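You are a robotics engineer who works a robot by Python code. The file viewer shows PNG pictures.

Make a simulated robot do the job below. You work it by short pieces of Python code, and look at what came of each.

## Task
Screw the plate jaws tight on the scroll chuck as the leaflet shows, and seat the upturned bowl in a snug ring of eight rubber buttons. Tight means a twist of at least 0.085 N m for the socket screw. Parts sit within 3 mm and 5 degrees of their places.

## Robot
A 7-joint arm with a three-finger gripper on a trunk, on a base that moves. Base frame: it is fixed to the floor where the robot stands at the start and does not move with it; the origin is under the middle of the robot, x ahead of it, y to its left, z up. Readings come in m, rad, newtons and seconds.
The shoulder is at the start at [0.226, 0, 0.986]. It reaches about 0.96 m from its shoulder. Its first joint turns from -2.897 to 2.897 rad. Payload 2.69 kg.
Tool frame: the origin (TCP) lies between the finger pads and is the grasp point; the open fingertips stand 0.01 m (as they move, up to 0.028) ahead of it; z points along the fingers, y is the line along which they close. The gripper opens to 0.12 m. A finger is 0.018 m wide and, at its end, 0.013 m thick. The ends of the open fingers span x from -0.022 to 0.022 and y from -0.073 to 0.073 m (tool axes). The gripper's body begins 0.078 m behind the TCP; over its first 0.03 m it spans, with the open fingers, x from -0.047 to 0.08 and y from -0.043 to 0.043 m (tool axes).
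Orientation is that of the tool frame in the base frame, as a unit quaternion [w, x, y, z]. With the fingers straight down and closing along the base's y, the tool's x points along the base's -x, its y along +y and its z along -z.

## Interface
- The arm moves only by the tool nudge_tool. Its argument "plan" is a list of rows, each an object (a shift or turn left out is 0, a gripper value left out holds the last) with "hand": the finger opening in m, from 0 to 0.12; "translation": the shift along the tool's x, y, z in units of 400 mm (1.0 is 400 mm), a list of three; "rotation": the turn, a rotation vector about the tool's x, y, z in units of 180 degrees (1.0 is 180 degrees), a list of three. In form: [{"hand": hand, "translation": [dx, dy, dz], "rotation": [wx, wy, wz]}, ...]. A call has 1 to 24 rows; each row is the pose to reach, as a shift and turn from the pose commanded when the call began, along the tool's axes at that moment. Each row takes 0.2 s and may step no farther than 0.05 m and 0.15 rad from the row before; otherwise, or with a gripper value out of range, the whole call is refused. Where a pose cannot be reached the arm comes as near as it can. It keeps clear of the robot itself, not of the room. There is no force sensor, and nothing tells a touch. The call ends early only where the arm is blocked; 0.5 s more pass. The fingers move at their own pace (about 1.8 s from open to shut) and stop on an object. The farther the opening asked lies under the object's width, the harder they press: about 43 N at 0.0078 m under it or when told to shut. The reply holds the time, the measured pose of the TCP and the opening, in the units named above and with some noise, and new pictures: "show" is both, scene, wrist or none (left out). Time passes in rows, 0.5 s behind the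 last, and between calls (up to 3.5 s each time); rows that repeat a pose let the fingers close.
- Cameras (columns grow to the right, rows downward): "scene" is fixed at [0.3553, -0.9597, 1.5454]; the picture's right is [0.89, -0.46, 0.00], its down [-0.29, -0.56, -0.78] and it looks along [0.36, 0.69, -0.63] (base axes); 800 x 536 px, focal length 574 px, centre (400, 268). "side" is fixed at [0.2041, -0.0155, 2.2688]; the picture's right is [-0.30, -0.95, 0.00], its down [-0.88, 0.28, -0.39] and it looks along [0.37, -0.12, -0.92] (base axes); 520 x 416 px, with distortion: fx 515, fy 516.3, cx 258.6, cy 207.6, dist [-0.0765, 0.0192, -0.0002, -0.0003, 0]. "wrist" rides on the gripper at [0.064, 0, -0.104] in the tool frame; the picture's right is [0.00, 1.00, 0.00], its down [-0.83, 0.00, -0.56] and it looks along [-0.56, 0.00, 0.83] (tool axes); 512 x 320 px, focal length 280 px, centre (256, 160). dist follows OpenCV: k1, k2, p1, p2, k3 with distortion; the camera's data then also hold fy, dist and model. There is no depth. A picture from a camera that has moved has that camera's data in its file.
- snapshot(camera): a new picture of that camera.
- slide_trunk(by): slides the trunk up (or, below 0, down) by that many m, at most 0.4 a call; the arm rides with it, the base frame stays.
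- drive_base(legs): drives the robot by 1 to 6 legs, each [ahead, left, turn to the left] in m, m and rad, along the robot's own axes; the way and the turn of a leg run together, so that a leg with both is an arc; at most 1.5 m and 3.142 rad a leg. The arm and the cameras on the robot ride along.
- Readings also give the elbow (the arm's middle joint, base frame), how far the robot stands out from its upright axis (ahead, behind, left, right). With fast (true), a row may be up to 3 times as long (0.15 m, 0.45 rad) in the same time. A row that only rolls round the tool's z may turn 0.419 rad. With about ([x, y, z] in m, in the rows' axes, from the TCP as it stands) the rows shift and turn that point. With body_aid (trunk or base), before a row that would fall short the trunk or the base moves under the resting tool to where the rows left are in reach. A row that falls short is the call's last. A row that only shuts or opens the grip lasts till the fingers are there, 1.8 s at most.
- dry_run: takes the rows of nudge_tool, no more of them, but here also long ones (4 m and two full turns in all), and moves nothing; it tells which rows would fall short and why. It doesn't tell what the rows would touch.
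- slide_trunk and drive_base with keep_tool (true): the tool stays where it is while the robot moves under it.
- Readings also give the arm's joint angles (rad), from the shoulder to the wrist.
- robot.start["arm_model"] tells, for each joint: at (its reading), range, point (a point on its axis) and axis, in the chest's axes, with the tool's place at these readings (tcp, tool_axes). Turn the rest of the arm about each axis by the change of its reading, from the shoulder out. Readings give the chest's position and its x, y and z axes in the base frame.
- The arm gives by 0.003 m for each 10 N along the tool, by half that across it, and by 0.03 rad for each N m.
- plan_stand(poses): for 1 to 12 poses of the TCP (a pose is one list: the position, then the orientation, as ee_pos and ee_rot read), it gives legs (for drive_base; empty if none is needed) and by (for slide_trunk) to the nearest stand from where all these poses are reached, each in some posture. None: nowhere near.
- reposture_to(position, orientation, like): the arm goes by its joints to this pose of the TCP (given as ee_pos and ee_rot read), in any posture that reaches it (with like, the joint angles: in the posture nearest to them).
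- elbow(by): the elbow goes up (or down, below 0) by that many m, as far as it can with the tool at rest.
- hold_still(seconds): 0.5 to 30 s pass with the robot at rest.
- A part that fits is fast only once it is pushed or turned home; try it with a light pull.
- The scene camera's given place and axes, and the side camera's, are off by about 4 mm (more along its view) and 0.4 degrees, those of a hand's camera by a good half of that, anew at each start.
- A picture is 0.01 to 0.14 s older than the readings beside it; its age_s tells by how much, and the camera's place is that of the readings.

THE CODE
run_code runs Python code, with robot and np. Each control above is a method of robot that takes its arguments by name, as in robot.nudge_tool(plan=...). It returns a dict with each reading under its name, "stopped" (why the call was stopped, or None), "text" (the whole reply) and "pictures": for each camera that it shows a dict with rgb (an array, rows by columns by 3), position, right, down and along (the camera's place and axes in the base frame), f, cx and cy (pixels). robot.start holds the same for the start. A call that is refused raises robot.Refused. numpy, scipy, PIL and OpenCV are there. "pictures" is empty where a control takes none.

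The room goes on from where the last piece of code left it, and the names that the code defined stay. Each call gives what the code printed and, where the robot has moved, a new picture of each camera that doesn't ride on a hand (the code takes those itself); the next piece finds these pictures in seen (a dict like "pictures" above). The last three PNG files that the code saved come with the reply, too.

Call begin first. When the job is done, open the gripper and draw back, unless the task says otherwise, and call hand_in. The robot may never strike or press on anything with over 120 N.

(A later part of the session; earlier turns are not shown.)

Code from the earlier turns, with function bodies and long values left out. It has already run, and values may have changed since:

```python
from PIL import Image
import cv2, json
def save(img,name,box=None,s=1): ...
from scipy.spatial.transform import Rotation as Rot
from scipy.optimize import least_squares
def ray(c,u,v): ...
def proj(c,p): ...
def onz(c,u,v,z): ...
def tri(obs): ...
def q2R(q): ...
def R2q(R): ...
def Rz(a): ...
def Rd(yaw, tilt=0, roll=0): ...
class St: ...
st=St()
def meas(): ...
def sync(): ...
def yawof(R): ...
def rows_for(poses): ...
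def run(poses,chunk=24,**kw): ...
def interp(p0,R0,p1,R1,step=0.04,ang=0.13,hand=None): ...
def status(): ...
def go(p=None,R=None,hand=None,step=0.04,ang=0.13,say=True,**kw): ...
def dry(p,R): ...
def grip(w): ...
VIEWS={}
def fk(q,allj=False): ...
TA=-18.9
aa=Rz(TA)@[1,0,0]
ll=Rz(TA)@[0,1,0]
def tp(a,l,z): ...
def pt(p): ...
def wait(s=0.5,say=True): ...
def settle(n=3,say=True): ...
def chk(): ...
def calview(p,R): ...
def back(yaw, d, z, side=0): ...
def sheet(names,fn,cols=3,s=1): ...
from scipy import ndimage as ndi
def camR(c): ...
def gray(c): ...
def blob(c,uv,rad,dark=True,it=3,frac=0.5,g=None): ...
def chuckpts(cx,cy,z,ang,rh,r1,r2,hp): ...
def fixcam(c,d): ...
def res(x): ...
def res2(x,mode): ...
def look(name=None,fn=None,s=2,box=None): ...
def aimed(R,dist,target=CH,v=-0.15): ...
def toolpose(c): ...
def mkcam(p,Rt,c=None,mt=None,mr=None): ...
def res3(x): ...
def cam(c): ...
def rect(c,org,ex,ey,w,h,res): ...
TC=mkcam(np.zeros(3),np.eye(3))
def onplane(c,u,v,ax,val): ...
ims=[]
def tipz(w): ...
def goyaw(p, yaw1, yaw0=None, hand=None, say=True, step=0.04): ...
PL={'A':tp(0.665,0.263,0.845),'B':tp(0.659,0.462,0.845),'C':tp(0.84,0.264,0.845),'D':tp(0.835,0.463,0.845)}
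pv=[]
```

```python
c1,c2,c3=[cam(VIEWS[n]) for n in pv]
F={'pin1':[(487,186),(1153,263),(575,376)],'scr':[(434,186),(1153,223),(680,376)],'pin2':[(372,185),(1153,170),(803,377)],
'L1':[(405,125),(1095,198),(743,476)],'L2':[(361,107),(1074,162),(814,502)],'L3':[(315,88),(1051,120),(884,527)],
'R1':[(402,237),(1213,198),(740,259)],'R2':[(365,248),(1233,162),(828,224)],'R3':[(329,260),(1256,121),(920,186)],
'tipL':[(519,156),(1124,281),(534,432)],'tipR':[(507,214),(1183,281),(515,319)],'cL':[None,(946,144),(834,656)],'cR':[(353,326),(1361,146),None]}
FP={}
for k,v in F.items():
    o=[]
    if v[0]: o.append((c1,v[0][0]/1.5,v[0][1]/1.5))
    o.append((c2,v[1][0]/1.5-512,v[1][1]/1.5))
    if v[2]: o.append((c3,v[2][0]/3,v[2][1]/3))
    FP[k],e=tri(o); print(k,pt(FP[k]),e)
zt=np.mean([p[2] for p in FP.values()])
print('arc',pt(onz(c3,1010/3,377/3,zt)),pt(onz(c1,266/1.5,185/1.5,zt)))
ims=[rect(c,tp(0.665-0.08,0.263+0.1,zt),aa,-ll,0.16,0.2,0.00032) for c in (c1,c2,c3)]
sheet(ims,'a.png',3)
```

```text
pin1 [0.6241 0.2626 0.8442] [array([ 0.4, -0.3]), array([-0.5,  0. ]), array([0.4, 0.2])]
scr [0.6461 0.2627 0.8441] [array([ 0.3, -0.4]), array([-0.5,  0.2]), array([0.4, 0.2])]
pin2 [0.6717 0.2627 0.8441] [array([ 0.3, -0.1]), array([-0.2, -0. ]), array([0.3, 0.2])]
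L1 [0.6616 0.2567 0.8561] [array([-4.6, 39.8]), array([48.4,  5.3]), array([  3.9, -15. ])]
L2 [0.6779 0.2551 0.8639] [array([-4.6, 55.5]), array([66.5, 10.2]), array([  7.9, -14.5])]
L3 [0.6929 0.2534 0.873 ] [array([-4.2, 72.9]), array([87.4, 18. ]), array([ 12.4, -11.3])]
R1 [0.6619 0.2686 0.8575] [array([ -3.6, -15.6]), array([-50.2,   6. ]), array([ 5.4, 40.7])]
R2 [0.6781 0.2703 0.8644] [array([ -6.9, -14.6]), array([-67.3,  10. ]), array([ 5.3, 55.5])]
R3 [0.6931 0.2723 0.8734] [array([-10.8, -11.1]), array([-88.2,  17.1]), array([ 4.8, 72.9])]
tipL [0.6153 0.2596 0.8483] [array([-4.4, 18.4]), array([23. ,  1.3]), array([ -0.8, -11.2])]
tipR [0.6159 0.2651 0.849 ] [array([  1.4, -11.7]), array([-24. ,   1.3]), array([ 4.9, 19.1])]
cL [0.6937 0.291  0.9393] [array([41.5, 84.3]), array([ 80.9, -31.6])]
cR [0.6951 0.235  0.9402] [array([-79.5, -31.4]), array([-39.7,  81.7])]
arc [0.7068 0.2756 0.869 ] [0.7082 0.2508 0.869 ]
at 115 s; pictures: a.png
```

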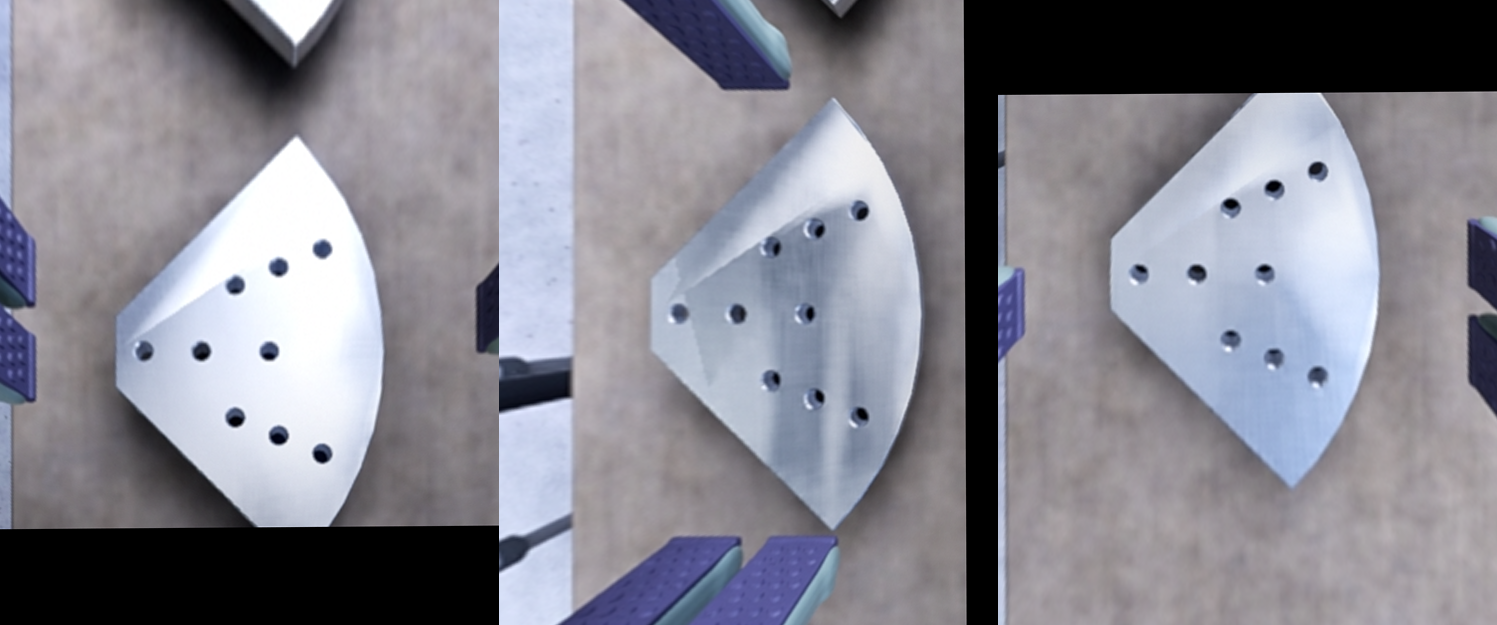

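```python
for a_,b_ in [('L1','R1'),('L2','R2'),('L3','R3'),('tipL','tipR'),('cL','cR')]:
    F[a_][1],F[b_][1]=F[b_][1],F[a_][1]
F['cL'],F['cR']=[None,(1361,146),(834,656)],[(353,326),(946,144),None]
for k,v in F.items():
    o=[]
    if v[0]: o.append((c1,v[0][0]/1.5,v[0][1]/1.5))
    o.append((c2,v[1][0]/1.5-512,v[1][1]/1.5))
    if v[2]: o.append((c3,v[2][0]/3,v[2][1]/3))
    FP[k],e=tri(o); 
    d=pt(FP[k])-[0.6241-0.026,0.2627,0]
    print(k,d*1e3,'r %.1f th %.1f'%(np.hypot(*d[:2])*1e3,np.degrees(np.arctan2(d[1],d[0]))),np.abs(e).max())
zt=0.8442
print('arc',pt(onz(c3,1010/3,377/3,zt))-[0.5981,0.2627,0],pt(onz(c1,266/1.5,185/1.5,zt))-[0.5981,0.2627,0])
ims=[rect(c,tp(0.5981,0.2627+0.1,zt),aa,-ll,0.128,0.2,0.00025) for c in (c1,c2,c3)]
sheet(ims,'a.png',3)
save(VIEWS['pA180']['rgb'],'b.png',(0,20,128,180),6)
```

```text
pin1 [ 26.0093  -0.1154 844.1964] r 26.0 th -0.3 0.5
scr [ 47.9939   0.0283 844.121 ] r 48.0 th 0.0 0.5
pin2 [ 73.6391  -0.0163 844.1209] r 73.6 th -0.0 0.3
L1 [ 60.7928 -25.419  843.8438] r 65.9 th -22.7 0.8
L2 [ 77.3018 -32.1892 844.1268] r 83.7 th -22.6 0.6
L3 [ 94.0026 -39.0579 844.3092] r 101.8 th -22.6 0.8
R1 [ 60.6313  25.0737 844.4391] r 65.6 th 22.5 0.9
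R2 [ 77.1748  31.9602 844.0789] r 83.5 th 22.5 0.3
R3 [ 94.044   39.0825 843.7323] r 101.8 th 22.6 0.4
tipL [ 15.4715 -13.9999 844.6109] r 20.9 th -42.1 1.5
tipR [ 15.7024  13.2102 844.9488] r 20.5 th 40.1 0.5
cL [ 84.0467 -82.9555 842.9645] r 118.1 th -44.6 0.4
cR [ 84.4503  81.5776 844.1146] r 117.4 th 44.0 0.0
arc [0.1168 0.0004 0.8442] [0.1178 0.0004 0.8442]
at 115 s; pictures: a.png, b.png
```

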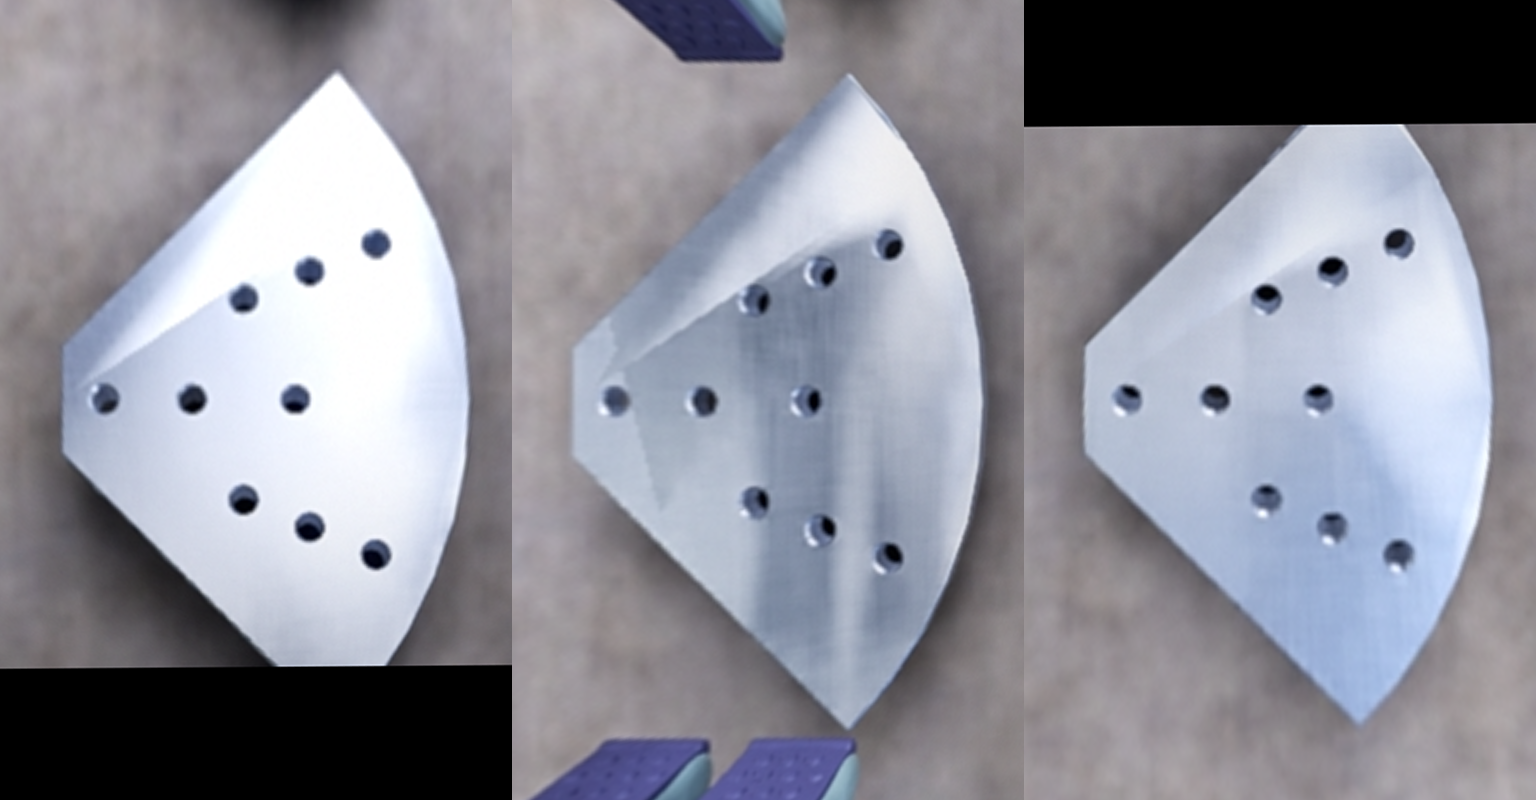

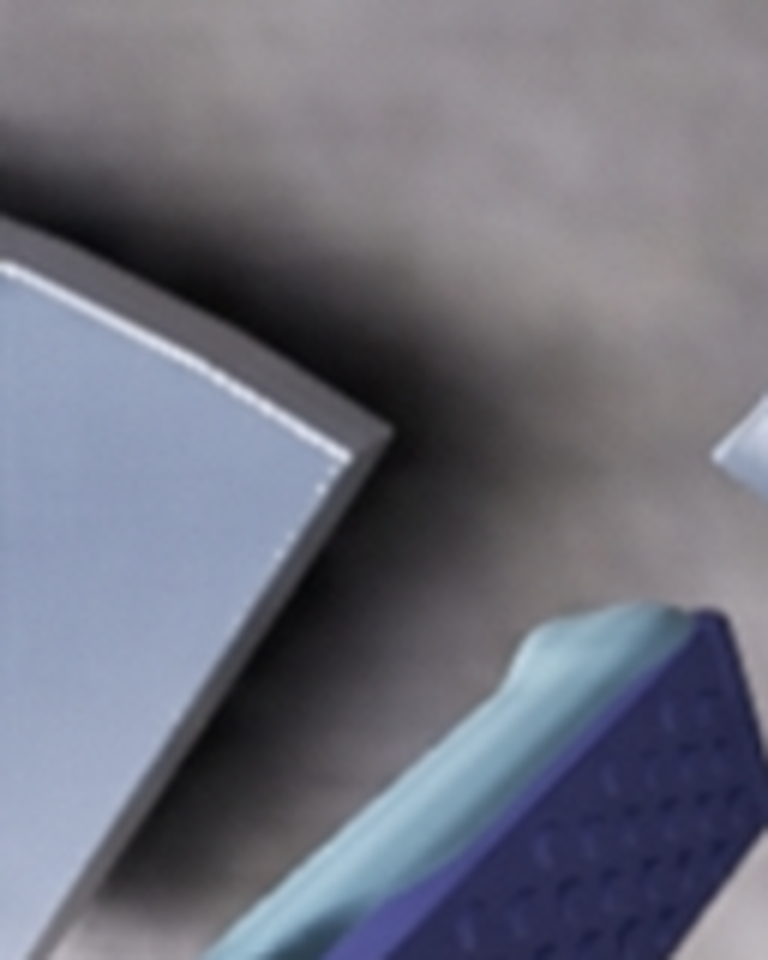

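```python
ptop=onz(c2,350/6,20+457/6,0.8442); o,d=ray(c2,393/6,20+430/6); t=((ptop-o)[:2]@d[:2])/(d[:2]@d[:2]); print('thick',ptop-(o+t*d))
def seg(a,b,n,trim=0.08):
    a=np.array(a,float);b=np.array(b,float); s=np.linspace(trim,1-trim,n)[:,None]
    return a+(b-a)*s,np.tile((b-a)/np.linalg.norm(b-a),(n,1))
def circ(c,r,n,a0=0,a1=360):
    a=np.radians(a0+(a1-a0)*(np.arange(n)+0.5)/n)
    return np.array(c,float)+r*np.stack([np.cos(a),np.sin(a),0*a],1),np.stack([-np.sin(a),np.cos(a),0*a],1)
def cat(L): return np.concatenate([l[0] for l in L]),np.concatenate([l[1] for l in L])
def xf(M,p,R): return M[0]@R.T+p,M[1]@R.T
def fmask(c):
    im=c['rgb'].astype(float); r_,g_,b_=im[...,0],im[...,1],im[...,2]
    purple=(b_>1.35*g_+6)&(r_>0.93*g_)
    teal=(g_>1.15*r_+4)&(g_>0.9*b_)&(g_>70)
    m=ndi.binary_opening(purple|teal,iterations=1)
    m[296:]=True
    return ndi.binary_dilation(m,iterations=4)
def findedges(c,P,T,rng,mask=None,thr=4,sign=0):
    uv=proj(c,P); t=proj(c,P+T*1e-4)-uv; t/=np.linalg.norm(t,axis=1)[:,None]+1e-12; n=np.stack([t[:,1],-t[:,0]],1)
    s=np.arange(-rng-1,rng+1.01,0.25); H,W=c['rgb'].shape[:2]
    if '_f' not in c: c['_f']=[ndi.spline_filter(c['rgb'][...,k].astype(float),order=3) for k in range(3)]
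    prof=0
    for o in (-0.7,0,0.7):
        Q=uv[:,None,:]+n[:,None,:]*s[None,:,None]+o*t[:,None,:]-0.5
        prof=prof+np.stack([ndi.map_coordinates(c['_f'][k],[Q[...,1],Q[...,0]],order=3,prefilter=False,mode='nearest') for k in range(3)],-1)/3
    D=prof[:,4:]-prof[:,:-4]; ss=s[2:-2]
    G=np.linalg.norm(D,axis=2)/1.73 if np.all(sign==0) else np.maximum(0,D.mean(2)*np.reshape(sign,(-1,1)))
    Gw=G*np.exp(-0.5*(ss/(rng*0.8))**2)
    pk=(G[:,1:-1]>=G[:,:-2])&(G[:,1:-1]>=G[:,2:]); i=np.argmax(Gw[:,1:-1]*pk,1)+1; k=np.arange(len(i))
    a,b,cc=G[k,i-1],G[k,i],G[k,i+1]; off=ss[i]+0.25*np.clip(0.5*(a-cc)/(a-2*b+cc-1e-9),-1,1)
    ok=(b>thr)&pk[k,i-1]&(uv[:,0]>3)&(uv[:,0]<W-3)&(uv[:,1]>3)&(uv[:,1]<H-3)&((P-c['position'])@c['along']>0.02)
    if mask is not None: ok&=~mask[np.clip(uv[:,1].astype(int),0,H-1),np.clip(uv[:,0].astype(int),0,W-1)]
    return uv+n*off[:,None],n,ok,np.minimum(1,b/20)
def edgefit(cams,model,x0,rngs=(5,3,2,1.5),prior=None,vis=None,usemask=True,thr=4):
    # model(x,i) -> points,tangents in the frame of cams[i]
    x=np.array(x0,float); masks=[fmask(c) if usemask else None for c in cams]
    for rng in rngs:
        E=[]
        for i,c in enumerate(cams):
            P,T=model(x,i)[:2]; q,n,ok,w=findedges(c,P,T,rng,masks[i],thr)
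            if vis is not None: ok&=vis(c,P,T)
            E.append((q,n,ok,w))
        def f(x):
            out=[(((proj(c,model(x,i)[0])-q)*n).sum(1)*w)[ok] for i,(c,(q,n,ok,w)) in enumerate(zip(cams,E))]
            if prior is not None: out.append(0.3*(x-np.array(x0))/np.array(prior))
            return np.concatenate(out)
        s=least_squares(f,x,loss='cauchy',f_scale=max(0.3,rng/5),x_scale='jac'); x=s.x
    edgefit.info=(int(sum(e[2].sum() for e in E)),round(float(np.median(np.abs(s.fun))),2)); edgefit.E=E
    return x
def overlay(c,Ps,fn=None,s=3,box=None,cols=((255,0,0),(0,255,0),(255,255,0),(0,255,255))):
    im=cv2.resize(c['rgb'],None,fx=s,fy=s,interpolation=cv2.INTER_CUBIC)
    for P,col in zip(Ps,cols):
        for u,v in proj(c,np.atleast_2d(P))*s:
            if abs(u)<1e4 and abs(v)<1e4: cv2.circle(im,(int(u),int(v)),1,col,-1)
    if box: im=im[int(box[1]*s):int(box[3]*s),int(box[0]*s):int(box[2]*s)]
    if fn: Image.fromarray(im).save(fn)
    return im
def plate_model(xt=0.0155,gap=0.001,Ro=0.118,rh=0.0035,sc=1.0,holes=True):
    g=gap*np.sqrt(2); a=(g+np.sqrt(2*Ro**2-g*g))/2; th=np.degrees(np.arctan2(a-g,a))
    L=[seg((xt,xt-g,0),(xt,-(xt-g),0),10),seg((xt,-(xt-g),0),(a,-(a-g),0),40,0.03),circ((0,0,0),Ro,60,-th+1,th-1),seg((a,a-g,0),(xt,xt-g,0),40,0.03)]
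    if holes:
        for h in PHOLES: L.append(circ(h*sc,rh,14))
    return cat(L)
PHOLES=np.array([[0.026,0,0],[0.048,0,0],[0.074,0,0]]+[[r_*np.cos(t_),r_*np.sin(t_),0] for t_ in np.radians([-22.5,22.5]) for r_ in (0.066,0.084,0.102)])
cs=[c1,c2,c3]
def m(x,i): return xf(plate_model(*x[:4]),x[4+4*i:7+4*i],Rz(x[7+4*i]))
o0=list(tp(0.5981,0.2627,0.8442))+[TA]
x=edgefit(cs,m,[0.0155,0.001,0.118,0.0035]+o0*3,rngs=(3,2,1.5,1.5)); print(x[:4]*1e3,x[4:].reshape(3,4),edgefit.info)
PM=plate_model(*x[:4]); PMpar=x[:4]
overlay(c3,[m(x,2)[0]],'a.png',4,(150,0,360,230))
def chuck_model(r0=0.0145,r1=0.086,hw=0.012,rh=0.003,jaws=range(4),holes=True):
    L=[]
    for k in jaws:
        M=[seg((r0,hw,0),(r0,-hw,0),10),seg((r0,-hw,0),(r1,-hw,0),28,0.04),seg((r1,-hw,0),(r1,hw,0),10),seg((r1,hw,0),(r0,hw,0),28,0.04)]
        if holes: M.append(circ((0.048,0,0),rh,14))
        L.append(xf(cat(M),0,Rz(90*k)))
    return cat(L)
def faredge(c,P,T):  # outline runs anticlockwise seen from above: keep silhouette edges only
    nout=np.cross(T,[0,0,1.]); return ((c['position']-P)*nout).sum(1)<0.01
names=['k0','k2','k5','k8','k9','k11','k12','k14','k18']; cs=[cam(VIEWS[n]) for n in names]
def m(x,i): return xf(chuck_model(*x[:4]),x[4+4*i:7+4*i],Rz(x[7+4*i]))
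x=edgefit(cs,m,[0.0145,0.086,0.012,0.003]+[0.6891,-0.2652,0.902,26.1]*len(cs),rngs=(4,3,2,1.5),vis=faredge,prior=[1,1,1,1]+[0.0005,0.0005,0.0005,0.2]*len(cs)); print(x[:4]*1e3,x[4:].reshape(-1,4),edgefit.info)
overlay(cs[1],[m(x,1)[0]],'b.png',4,(120,0,400,230))
```

```text
thick [0.     0.     0.0075]
[ 15.3793   1.4325 117.4775   3.5281] [[  0.6511   0.0554   0.8433 -18.8972]
 [  0.651    0.0544   0.8446 -18.9502]
 [  0.6507   0.0547   0.8435 -18.886 ]] (799, 0.2)
[14.1668 87.5786 11.7428  3.0876] [[ 0.6897 -0.2658  0.9001 26.1923]
 [ 0.6892 -0.2649  0.9022 26.2183]
 [ 0.689  -0.2649  0.9019 26.0761]
 [ 0.6883 -0.2649  0.9011 25.9317]
 [ 0.6885 -0.2652  0.902  25.965 ]
 [ 0.6886 -0.2647  0.9016 26.1175]
 [ 0.6893 -0.2657  0.9012 26.1015]
 [ 0.6891 -0.2661  0.9013 25.985 ]
 [ 0.6893 -0.2652  0.9017 26.1045]] (1924, 0.16)
at 115 s; pictures: a.png, b.png
```

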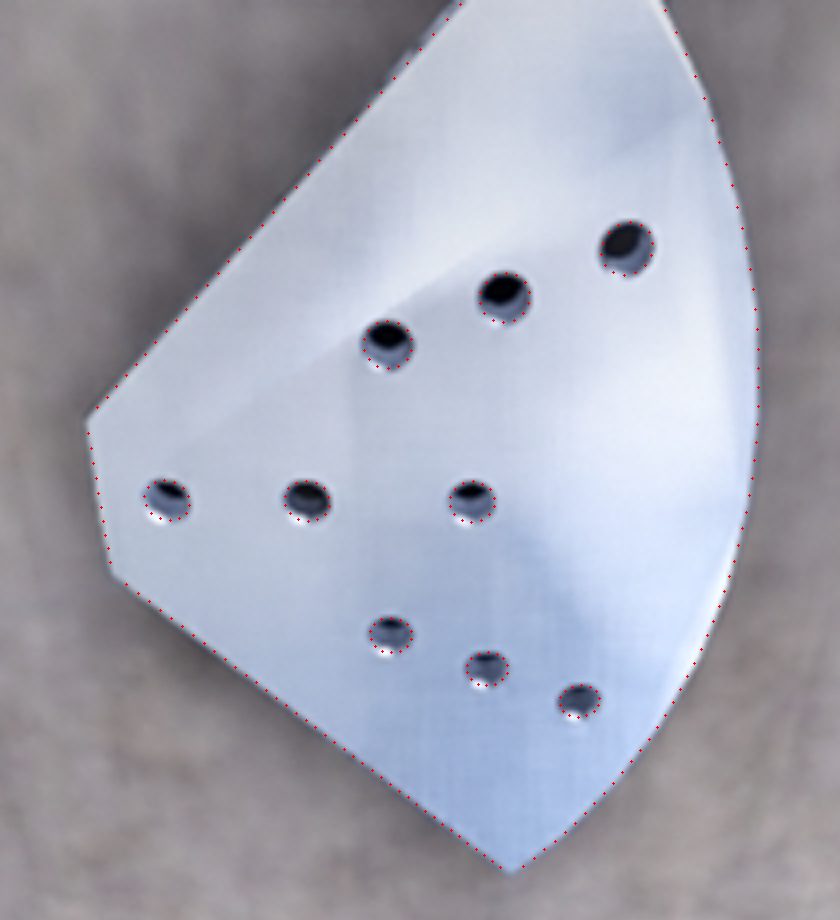

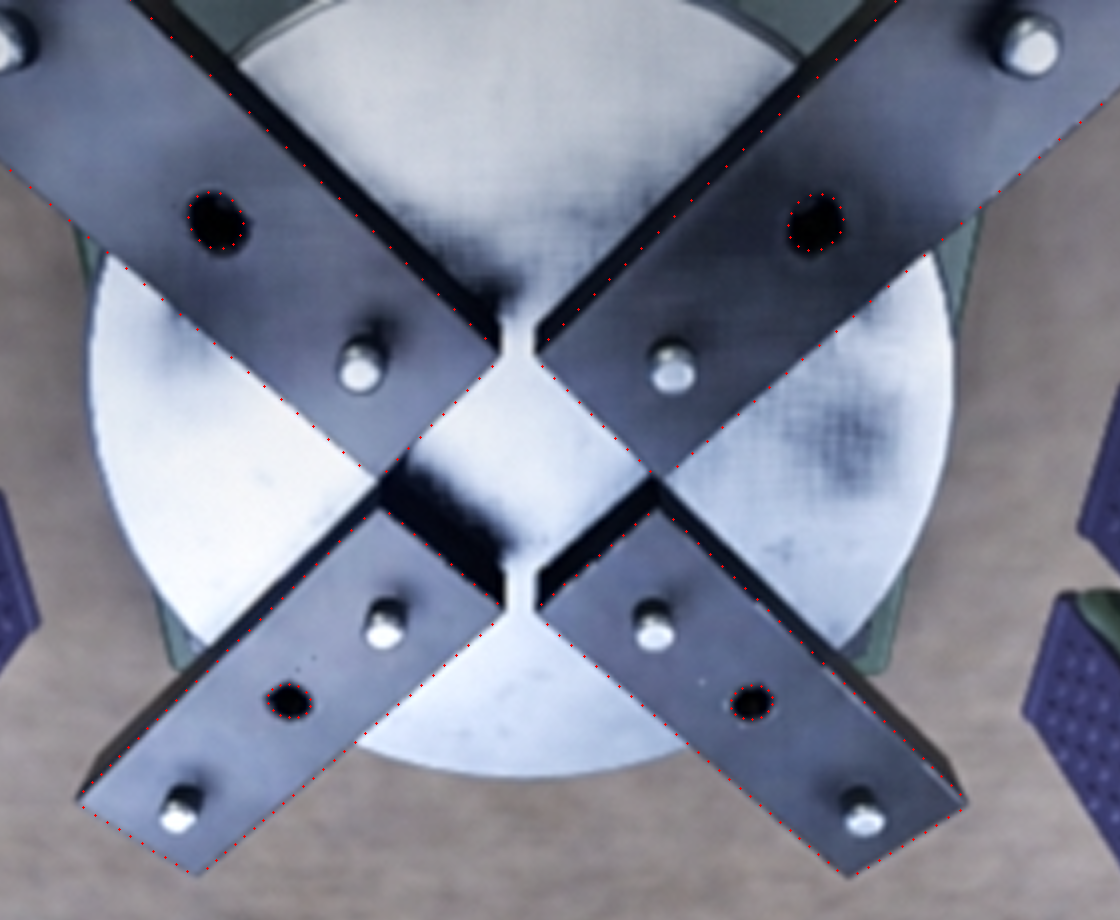

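```python
CMpar=x[:4].copy(); CM=chuck_model(*CMpar); CH=np.array([0.6890,-0.2653,0.9016]); CA=26.1
def now(name=None,pause=True):
    if pause: wait(0.5,say=False)
    c=look(name); o=cam(c); o['w']=c['w']; return o
def fine(p,R=None,tol=0.0004,atol=0.25,n=6,gain=0.8,say=True,axes=(1,1,1)):
    p=np.array(p,float)
    for k in range(n+1):
        pm,Rm=toolpose(look()); e=(p-pm)*axes; er=np.zeros(3) if R is None else Rot.from_matrix(R@Rm.T).as_rotvec()
        if k==n or (np.abs(e).max()<tol and np.degrees(np.abs(er).max())<atol): break
        g=1 if np.linalg.norm(e)>0.004 else gain
        R2=st.R if np.degrees(np.abs(er).max())<atol else Rot.from_rotvec(er*0.8).as_matrix()@st.R
        if not go(st.p+e*g,R2,step=0.02,say=False): break
    if say: print('fine',k,'left mm',np.round(-e*1e3,1),'deg',np.round(-np.degrees(er),2),'cmd-meas',np.round((st.p-pm)*1e3,1))
    return pm,Rm
def fit_plate(c,o,ang,rngs=(8,5,3,2,1.5),prior=None):
    x=edgefit([c],lambda x,i: xf(PM,x[:3],Rz(x[3])),list(o)+[ang],rngs=rngs,prior=prior); return x[:3],x[3]
GX=0.0665
o,ang=np.array([0.6509,0.0548,0.8438]),TA
R=Rd(ang+270); tgt=o+Rz(ang)[:,0]*GX
go([*tgt[:2],0.875],R); fine([*tgt[:2],0.875],R)
c=now(); o,ang=fit_plate(c,o,ang); print(o,ang,edgefit.info)
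overlay(c,[xf(PM,o,Rz(ang))[0]],'a.png',2)
```

```text
t 116.1 p [0.7136 0.0337 0.8759] yaw -108.80 err mm [-0.2  0.4  0.9] deg [ 0.04 -0.25  0.1 ] w 0.1197 q [-1.841, 1.902, 1.356, 2.217, 1.182, 1.532, -1.976]
fine 6 left mm [-0.9 -1.  -0.1] deg [-0.   -0.19  0.05] cmd-meas [-0.2  0.7 -0.4]
[0.6511 0.0538 0.8437] -18.787646004278415 (248, 0.25)
at 119 s; pictures: scene, side, a.png
```

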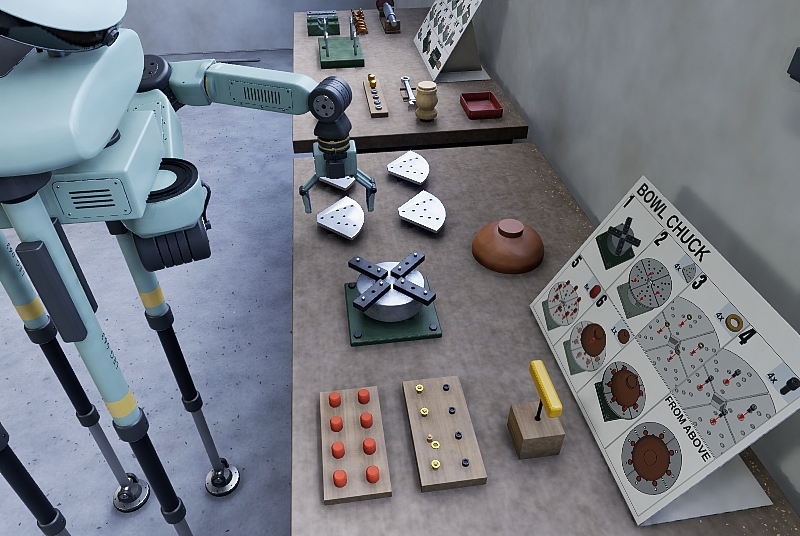

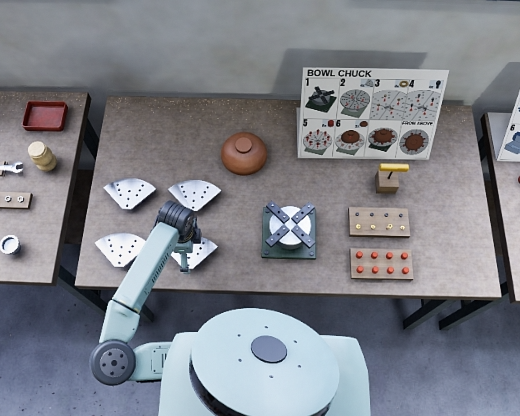

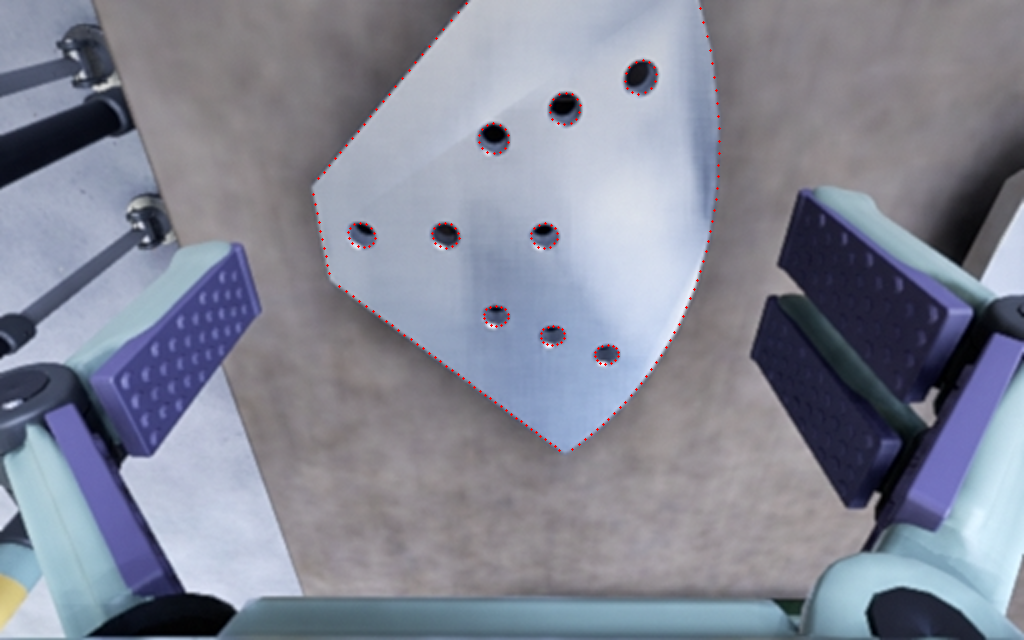

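```python
oA=np.array([0.6509,0.0545,0.8438])
def vispos():
    c=now(pause=False); o,ang=fit_plate(c,oA,TA,rngs=(5,3,2,1.5)); 
    return c['p']-(o+Rz(ang)[:,0]*GX-oA-Rz(TA)[:,0]*GX),c
p0=st.p.copy()
for d in [(0,0,0)]*2+[(0.4*k,0,0) for k in (1,2,3,4,5,4,3,2,1,0)]+[(0,0.4*k,0) for k in (1,2,3,4,5,4,3,2,1,0)]+[(0,0,-k) for k in (1,2,3,4,5,6,4,2,0)]:
    go(p0+np.array(d)*1e-3,say=False); v,c=vispos()
    print(np.round(d,1),'ee',np.round((meas()[0]-st.p)*1e3,1),'vis',np.round((v-st.p)*1e3,1),'vis-p0',np.round((v-p0)*1e3,1),st.r['t'],st.r['joint angles'],st.r['chest position'])
```

```text
[0 0 0] ee [ 0.9 -0.6  0.5] vis [-0.  -0.1  0.6] vis-p0 [-0.  -0.1  0.6] 119.6 [-1.843, 1.902, 1.356, 2.218, 1.182, 1.532, -1.977] [0.2754, -0.0532, 0.9859]
[0 0 0] ee [ 0.9 -0.6  0.5] vis [ 0.  -0.1  0.6] vis-p0 [ 0.  -0.1  0.6] 119.9 [-1.843, 1.902, 1.356, 2.218, 1.182, 1.532, -1.977] [0.2754, -0.0532, 0.9859]
[0.4 0.  0. ] ee [ 0.5 -0.6  0.5] vis [-0.4 -0.1  0.6] vis-p0 [-0.  -0.1  0.6] 120.2 [-1.843, 1.902, 1.356, 2.218, 1.182, 1.532, -1.977] [0.2754, -0.0532, 0.9859]
[0.8 0.  0. ] ee [ 0.1 -0.6  0.5] vis [-0.8 -0.   0.6] vis-p0 [-0.  -0.   0.6] 120.5 [-1.843, 1.902, 1.356, 2.218, 1.182, 1.532, -1.977] [0.2754, -0.0532, 0.9859]
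[1.2 0.  0. ] ee [-0.7 -0.1  0.2] vis [-0.7  0.8  0.7] vis-p0 [0.5 0.8 0.7] 120.9 [-1.845, 1.902, 1.358, 2.217, 1.183, 1.532, -1.974] [0.2754, -0.0532, 0.9859]
[1.6 0.  0. ] ee [0.5 0.8 0.4] vis [-0.3  0.4  0.6] vis-p0 [1.3 0.4 0.6] 121.4 [-1.841, 1.902, 1.358, 2.213, 1.183, 1.532, -1.976] [0.2754, -0.0532, 0.9859]
[2. 0. 0.] ee [0.1 0.8 0.4] vis [-0.7  0.4  0.6] vis-p0 [1.3 0.4 0.6] 121.7 [-1.841, 1.902, 1.36, 2.213, 1.183, 1.532, -1.976] [0.2753, -0.0532, 0.9859]
[1.6 0.  0. ] ee [0.5 0.8 0.4] vis [-0.3  0.4  0.6] vis-p0 [1.3 0.4 0.6] 122.0 [-1.841, 1.902, 1.358, 2.213, 1.183, 1.532, -1.976] [0.2754, -0.0532, 0.9859]
[1.2 0.  0. ] ee [-0.5  0.3 -0.3] vis [-0.8  0.8 -0.4] vis-p0 [ 0.4  0.8 -0.4] 122.7 [-1.843, 1.901, 1.36, 2.217, 1.185, 1.531, -1.974] [0.2753, -0.0531, 0.9859]
[0.8 0.  0. ] ee [-0.8  1.5  0.9] vis [-0.7  1.   1. ] vis-p0 [0.1 1.  1. ] 123.2 [-1.847, 1.902, 1.356, 2.217, 1.182, 1.532, -1.974] [0.2753, -0.0532, 0.9859]
[0.4 0.  0. ] ee [-0.4  1.5  0.8] vis [-0.4  1.   1. ] vis-p0 [0. 1. 1.] 123.5 [-1.847, 1.902, 1.356, 2.217, 1.182, 1.532, -1.974] [0.2754, -0.0532, 0.9859]
[0. 0. 0.] ee [ 0.7  0.9 -0.7] vis [-0.1  1.   0.2] vis-p0 [-0.1  1.   0.2] 123.9 [-1.845, 1.901, 1.358, 2.218, 1.183, 1.532, -1.974] [0.2754, -0.0532, 0.9858]
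[0.  0.4 0. ] ee [ 0.7  0.4 -0.7] vis [-0.1  0.5  0.1] vis-p0 [-0.1  0.9  0.1] 124.2 [-1.845, 1.901, 1.358, 2.218, 1.183, 1.531, -1.974] [0.2754, -0.0532, 0.9859]
[0.  0.8 0. ] ee [ 0.7  0.  -0.7] vis [-0.1  0.1  0.1] vis-p0 [-0.1  0.9  0.1] 124.5 [-1.845, 1.901, 1.358, 2.218, 1.183, 1.531, -1.974] [0.2754, -0.0532, 0.9859]
[0.  1.2 0. ] ee [ 0.6  0.8 -0.1] vis [0.5 0.6 0.1] vis-p0 [0.5 1.8 0.1] 125.1 [-1.847, 1.901, 1.36, 2.215, 1.185, 1.532, -1.972] [0.2754, -0.0532, 0.9859]
[0.  1.6 0. ] ee [ 0.5  0.5 -0.2] vis [0.4 0.3 0. ] vis-p0 [0.4 1.9 0. ] 125.4 [-1.847, 1.901, 1.36, 2.215, 1.185, 1.532, -1.972] [0.2754, -0.0532, 0.9859]
[0. 2. 0.] ee [1.7 0.2 0.5] vis [1.  0.8 1.1] vis-p0 [1.  2.8 1.1] 125.9 [-1.847, 1.901, 1.358, 2.211, 1.183, 1.534, -1.969] [0.2754, -0.0532, 0.9859]
[0.  1.6 0. ] ee [0.1 1.3 0.2] vis [-0.1  0.8  0.4] vis-p0 [-0.1  2.4  0.4] 126.6 [-1.848, 1.901, 1.358, 2.215, 1.183, 1.532, -1.97] [0.2754, -0.0532, 0.9859]
[0.  1.2 0. ] ee [ 0.9  1.7 -0.7] vis [-0.1  0.7 -0. ] vis-p0 [-0.1  1.9 -0. ] 127.3 [-1.848, 1.901, 1.358, 2.217, 1.183, 1.532, -1.972] [0.2754, -0.0532, 0.9859]
[0.  0.8 0. ] ee [ 0.9  2.1 -0.6] vis [-0.1  1.2  0.1] vis-p0 [-0.1  2.   0.1] 127.6 [-1.848, 1.901, 1.358, 2.217, 1.183, 1.532, -1.972] [0.2754, -0.0532, 0.9859]
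[0.  0.4 0. ] ee [-0.5  0.1  0.3] vis [-0.6  0.7 -0. ] vis-p0 [-0.6  1.1 -0. ] 128.0 [-1.847, 1.901, 1.358, 2.22, 1.183, 1.531, -1.974] [0.2753, -0.0532, 0.9859]
[0. 0. 0.] ee [-0.4  0.6  0.1] vis [-0.1 -0.4  0.1] vis-p0 [-0.1 -0.4  0.1] 128.5 [-1.843, 1.902, 1.358, 2.22, 1.183, 1.531, -1.977] [0.2754, -0.0532, 0.9859]
[ 0  0 -1] ee [ 0.4 -0.6  0.3] vis [0.4 0.4 1.1] vis-p0 [0.4 0.4 0.1] 128.9 [-1.843, 1.902, 1.36, 2.217, 1.183, 1.531, -1.976] [0.2754, -0.0532, 0.9859]
[ 0  0 -2] ee [ 0.7  0.7 -0.6] vis [0.2 0.5 0.8] vis-p0 [ 0.2  0.5 -1.2] 129.6 [-1.841, 1.887, 1.358, 2.22, 1.196, 1.539, -1.981] [0.2747, -0.0517, 0.9865]
[ 0  0 -3] ee [ 1.3  0.5 -0.8] vis [0.3 0.7 0.7] vis-p0 [ 0.3  0.7 -2.3] 129.9 [-1.841, 1.885, 1.361, 2.22, 1.197, 1.539, -1.983] [0.2747, -0.0517, 0.9865]
[ 0  0 -4] ee [-0.5 -1.3  0.4] vis [-0.1 -0.2  0.5] vis-p0 [-0.1 -0.2 -3.5] 130.4 [-1.84, 1.885, 1.363, 2.224, 1.199, 1.536, -1.986] [0.2747, -0.0517, 0.9865]
[ 0  0 -5] ee [-0.8 -0.3  0.3] vis [-1.   0.1  0.7] vis-p0 [-1.   0.1 -4.3] 130.8 [-1.843, 1.883, 1.363, 2.227, 1.201, 1.534, -1.984] [0.2746, -0.0517, 0.9865]
[ 0  0 -6] ee [ 0.5 -0.2  0. ] vis [-1.   0.2  0.6] vis-p0 [-1.   0.2 -5.4] 131.2 [-1.843, 1.883, 1.367, 2.229, 1.203, 1.534, -1.984] [0.2747, -0.0517, 0.9865]
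[ 0  0 -4] ee [0.1 0.4 0.4] vis [-1.1 -0.1  1.1] vis-p0 [-1.1 -0.1 -2.9] 131.8 [-1.843, 1.885, 1.361, 2.225, 1.197, 1.536, -1.984] [0.2746, -0.0517, 0.9865]
[ 0  0 -2] ee [-0.1 -0.1  1.1] vis [-0.2 -0.5  1.1] vis-p0 [-0.2 -0.5 -0.9] 132.2 [-1.84, 1.888, 1.358, 2.222, 1.194, 1.539, -1.984] [0.2746, -0.0517, 0.9865]
[0 0 0] ee [-0.3 -0.7  0.1] vis [-0.2 -0.5  0.1] vis-p0 [-0.2 -0.5  0.1] 132.6 [-1.84, 1.888, 1.354, 2.22, 1.19, 1.541, -1.984] [0.2746, -0.0517, 0.9865]
at 133 s; pictures: scene, side
```

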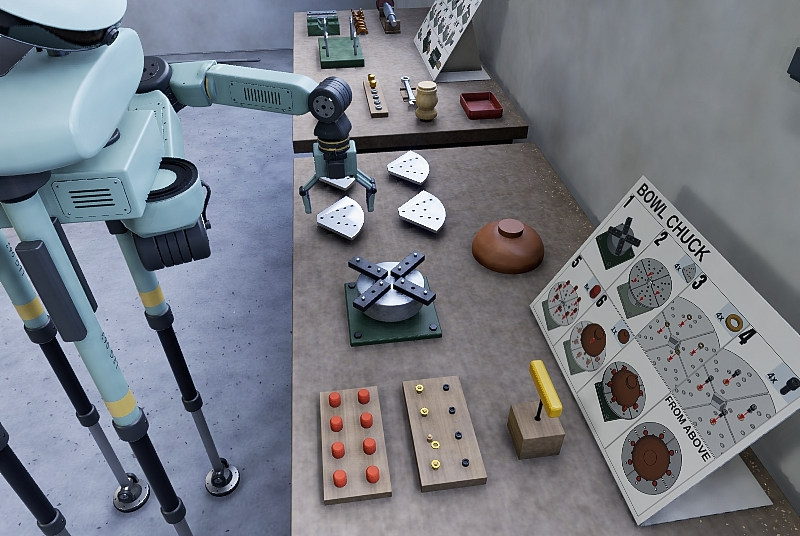

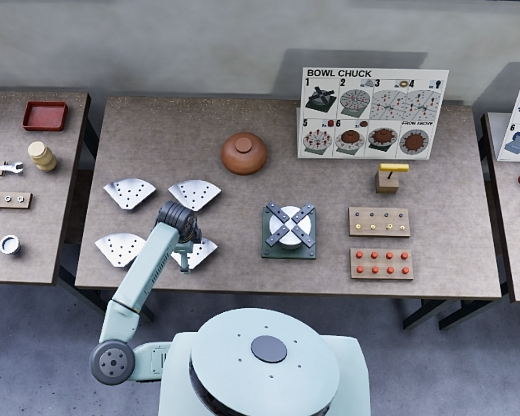

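```python
def level():
    # take the lean out of the commanded orientation, by the readings
    pm,Rm=toolpose(look()); z=Rm[:,2]; ax=np.cross(z,[0,0,-1.])
    return ax
def vservo(fn,tol=0.0005,ztol=None,atol=0.25,n=8,gain=0.8,say=True):
    ztol=tol if ztol is None else ztol
    for k in range(n+1):
        e,da=fn()
        if k==n or (np.linalg.norm(e[:2])<tol and abs(e[2])<ztol and abs(da)<atol): break
        g=1 if np.linalg.norm(e)>0.003 else gain
        if np.linalg.norm(e)>0.03: print('servo error too large',e); return None
        if not go(st.p+e*g,Rz(da*0.8 if abs(da)>atol*0.6 else 0)@st.R,step=0.01,say=False): return None
    if say: print('servo',k,'left mm',np.round(e*1e3,2),'deg %.2f'%da,edgefit.info)
    return e,da
def wrap(a): return (a+180)%360-180
pl=dict(o=o,ang=ang)
def plate_err(h):
    def fn():
        c=now(pause=False); pl['o'],pl['ang']=fit_plate(c,pl['o'],pl['ang'],rngs=(6,3,2,1.5)); pl['c']=c
        return pl['o']+Rz(pl['ang'])[:,0]*GX+[0,0,h]-c['p'],wrap(pl['ang']+270-yawof(c['R']))
    return fn
GH=0.0156-0.0062
vservo(plate_err(0.02),tol=0.0008); vservo(plate_err(GH))
print(np.degrees(level()))
overlay(pl['c'],[xf(PM,pl['o'],Rz(pl['ang']))[0]],'a.png',2)
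grip(0.106); c=now(); save(c['rgb'],'b.png',None,3)
```

```text
servo 2 left mm [-0.14 -0.47  0.52] deg 0.05 (249, 0.29)
servo 8 left mm [0.12 0.03 0.17] deg 0.03 (249, 0.34)
[0.0512 0.2054 0.    ]
t 139.4 p [0.7147 0.0335 0.8533] yaw -108.71 err mm [0.5 0.8 0.8] deg [ 0.09 -0.17  0.31] w 0.1057 q [-1.833, 1.869, 1.408, 2.238, 1.239, 1.508, -1.993]
at 140 s; pictures: scene, side, a.png, b.png
```

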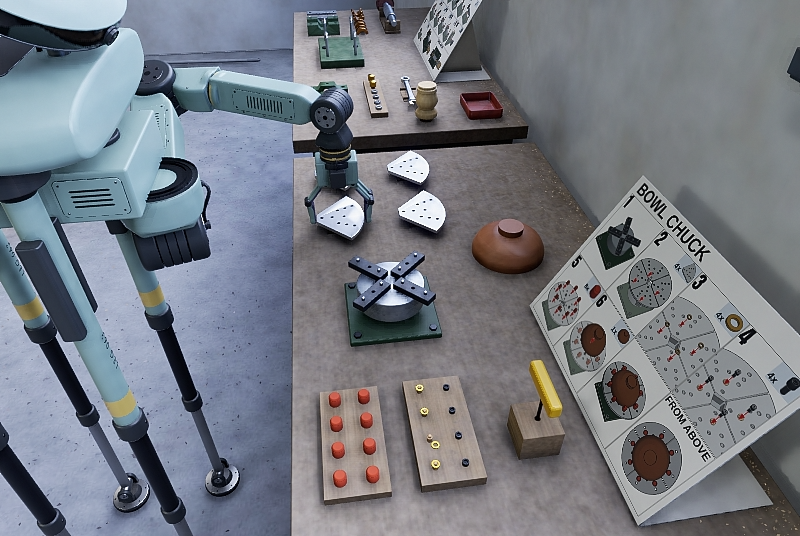

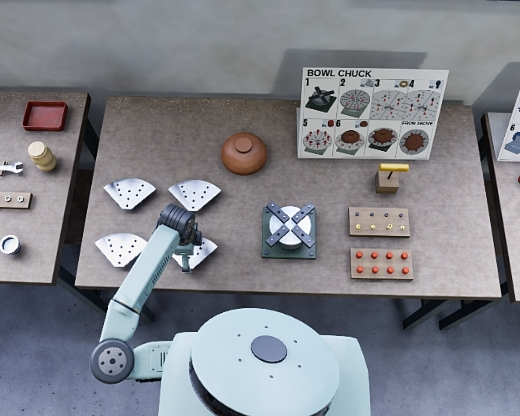

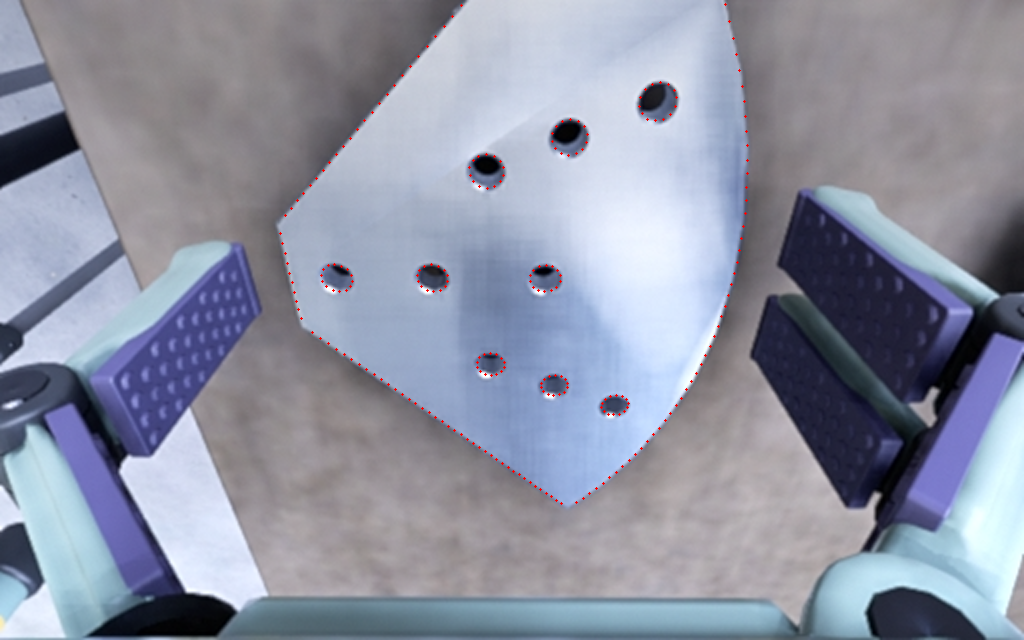

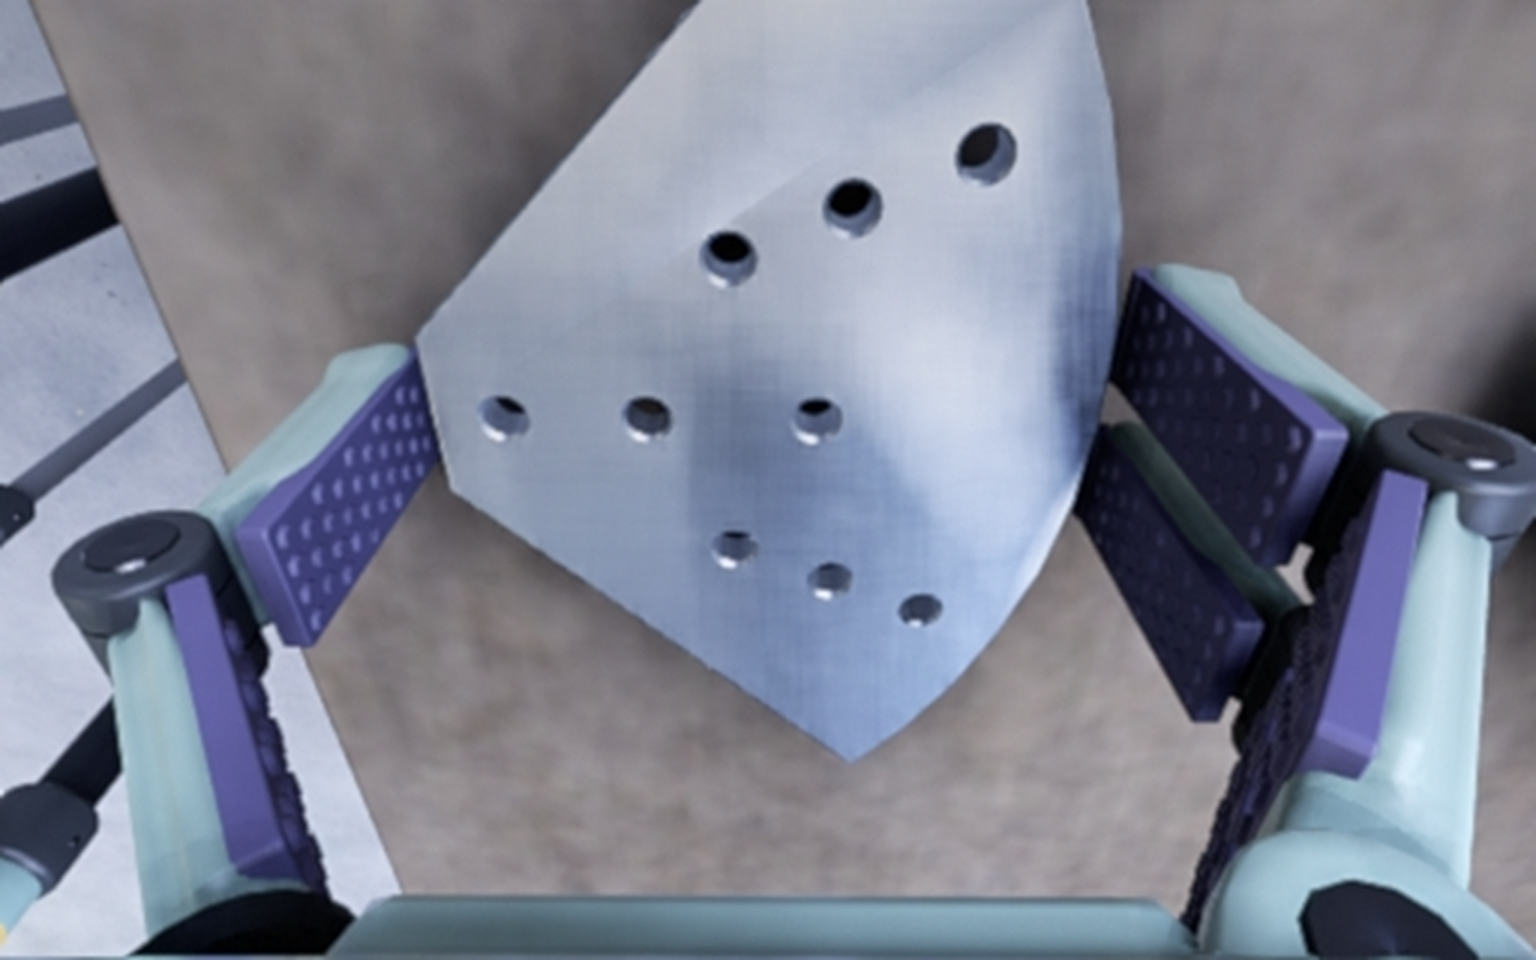

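```python
RP0=Rd(270).T   # plate axes in the tool frame, nominal
def inhand_plate(c,x0=None):
    t=mkcam(np.zeros(3),np.eye(3),c)
    x0=[0,-GX,GH,0,0,0] if x0 is None else x0
    x=edgefit([t],lambda x,i: xf(PM,x[:3],Rot.from_rotvec(x[3:]).as_matrix()@RP0),x0,rngs=(6,3,2,1.5))
    Rp=Rot.from_rotvec(x[3:]).as_matrix()@RP0
    print('in hand: centre mm',np.round((x[:3]+Rp[:,0]*GX)*1e3,2),'deg',np.round(np.degrees(x[3:]),2),edgefit.info)
    return x,x[:3],Rp
inhand_plate(c)
grip(0.092); c=now(); inhand_plate(c)
go(st.p+[0,0,0.004],step=0.002); c=now(); inhand_plate(c)
go(st.p+[0,0,0.026],step=0.008); c=now(); xh,ph,Rh=inhand_plate(c); save(c['rgb'],'a.png',None,2)
```

```text
in hand: centre mm [0.11 0.1  9.04] deg [ 0.66 -0.06  0.02] (238, 0.24)
t 140.9 p [0.7147 0.0325 0.8531] yaw -108.71 err mm [ 0.5 -0.2  0.6] deg [ 0.09 -0.17  0.31] w 0.1032 q [-1.833, 1.871, 1.405, 2.236, 1.236, 1.51, -1.991]
in hand: centre mm [ 0.2   0.44 10.16] deg [ 0.71 -0.07 -0.  ] (235, 0.23)
t 142.4 p [0.7138 0.0327 0.8551] yaw -108.71 err mm [-0.4  0.  -1.4] deg [ 0.09 -0.17  0.31] w 0.1032 q [-1.833, 1.874, 1.4, 2.234, 1.23, 1.513, -1.991]
in hand: centre mm [ 0.22  0.46 10.16] deg [ 0.74 -0.09  0.03] (234, 0.25)
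t 144.0 p [0.7149 0.0334 0.8813] yaw -108.71 err mm [ 0.7  0.7 -1.2] deg [ 0.09 -0.17  0.31] w 0.1032 q [-1.84, 1.901, 1.344, 2.206, 1.175, 1.548, -1.976]
in hand: centre mm [ 0.19  0.49 10.31] deg [ 0.72 -0.16  0.02] (235, 0.27)
at 145 s; pictures: scene, side, a.png
```

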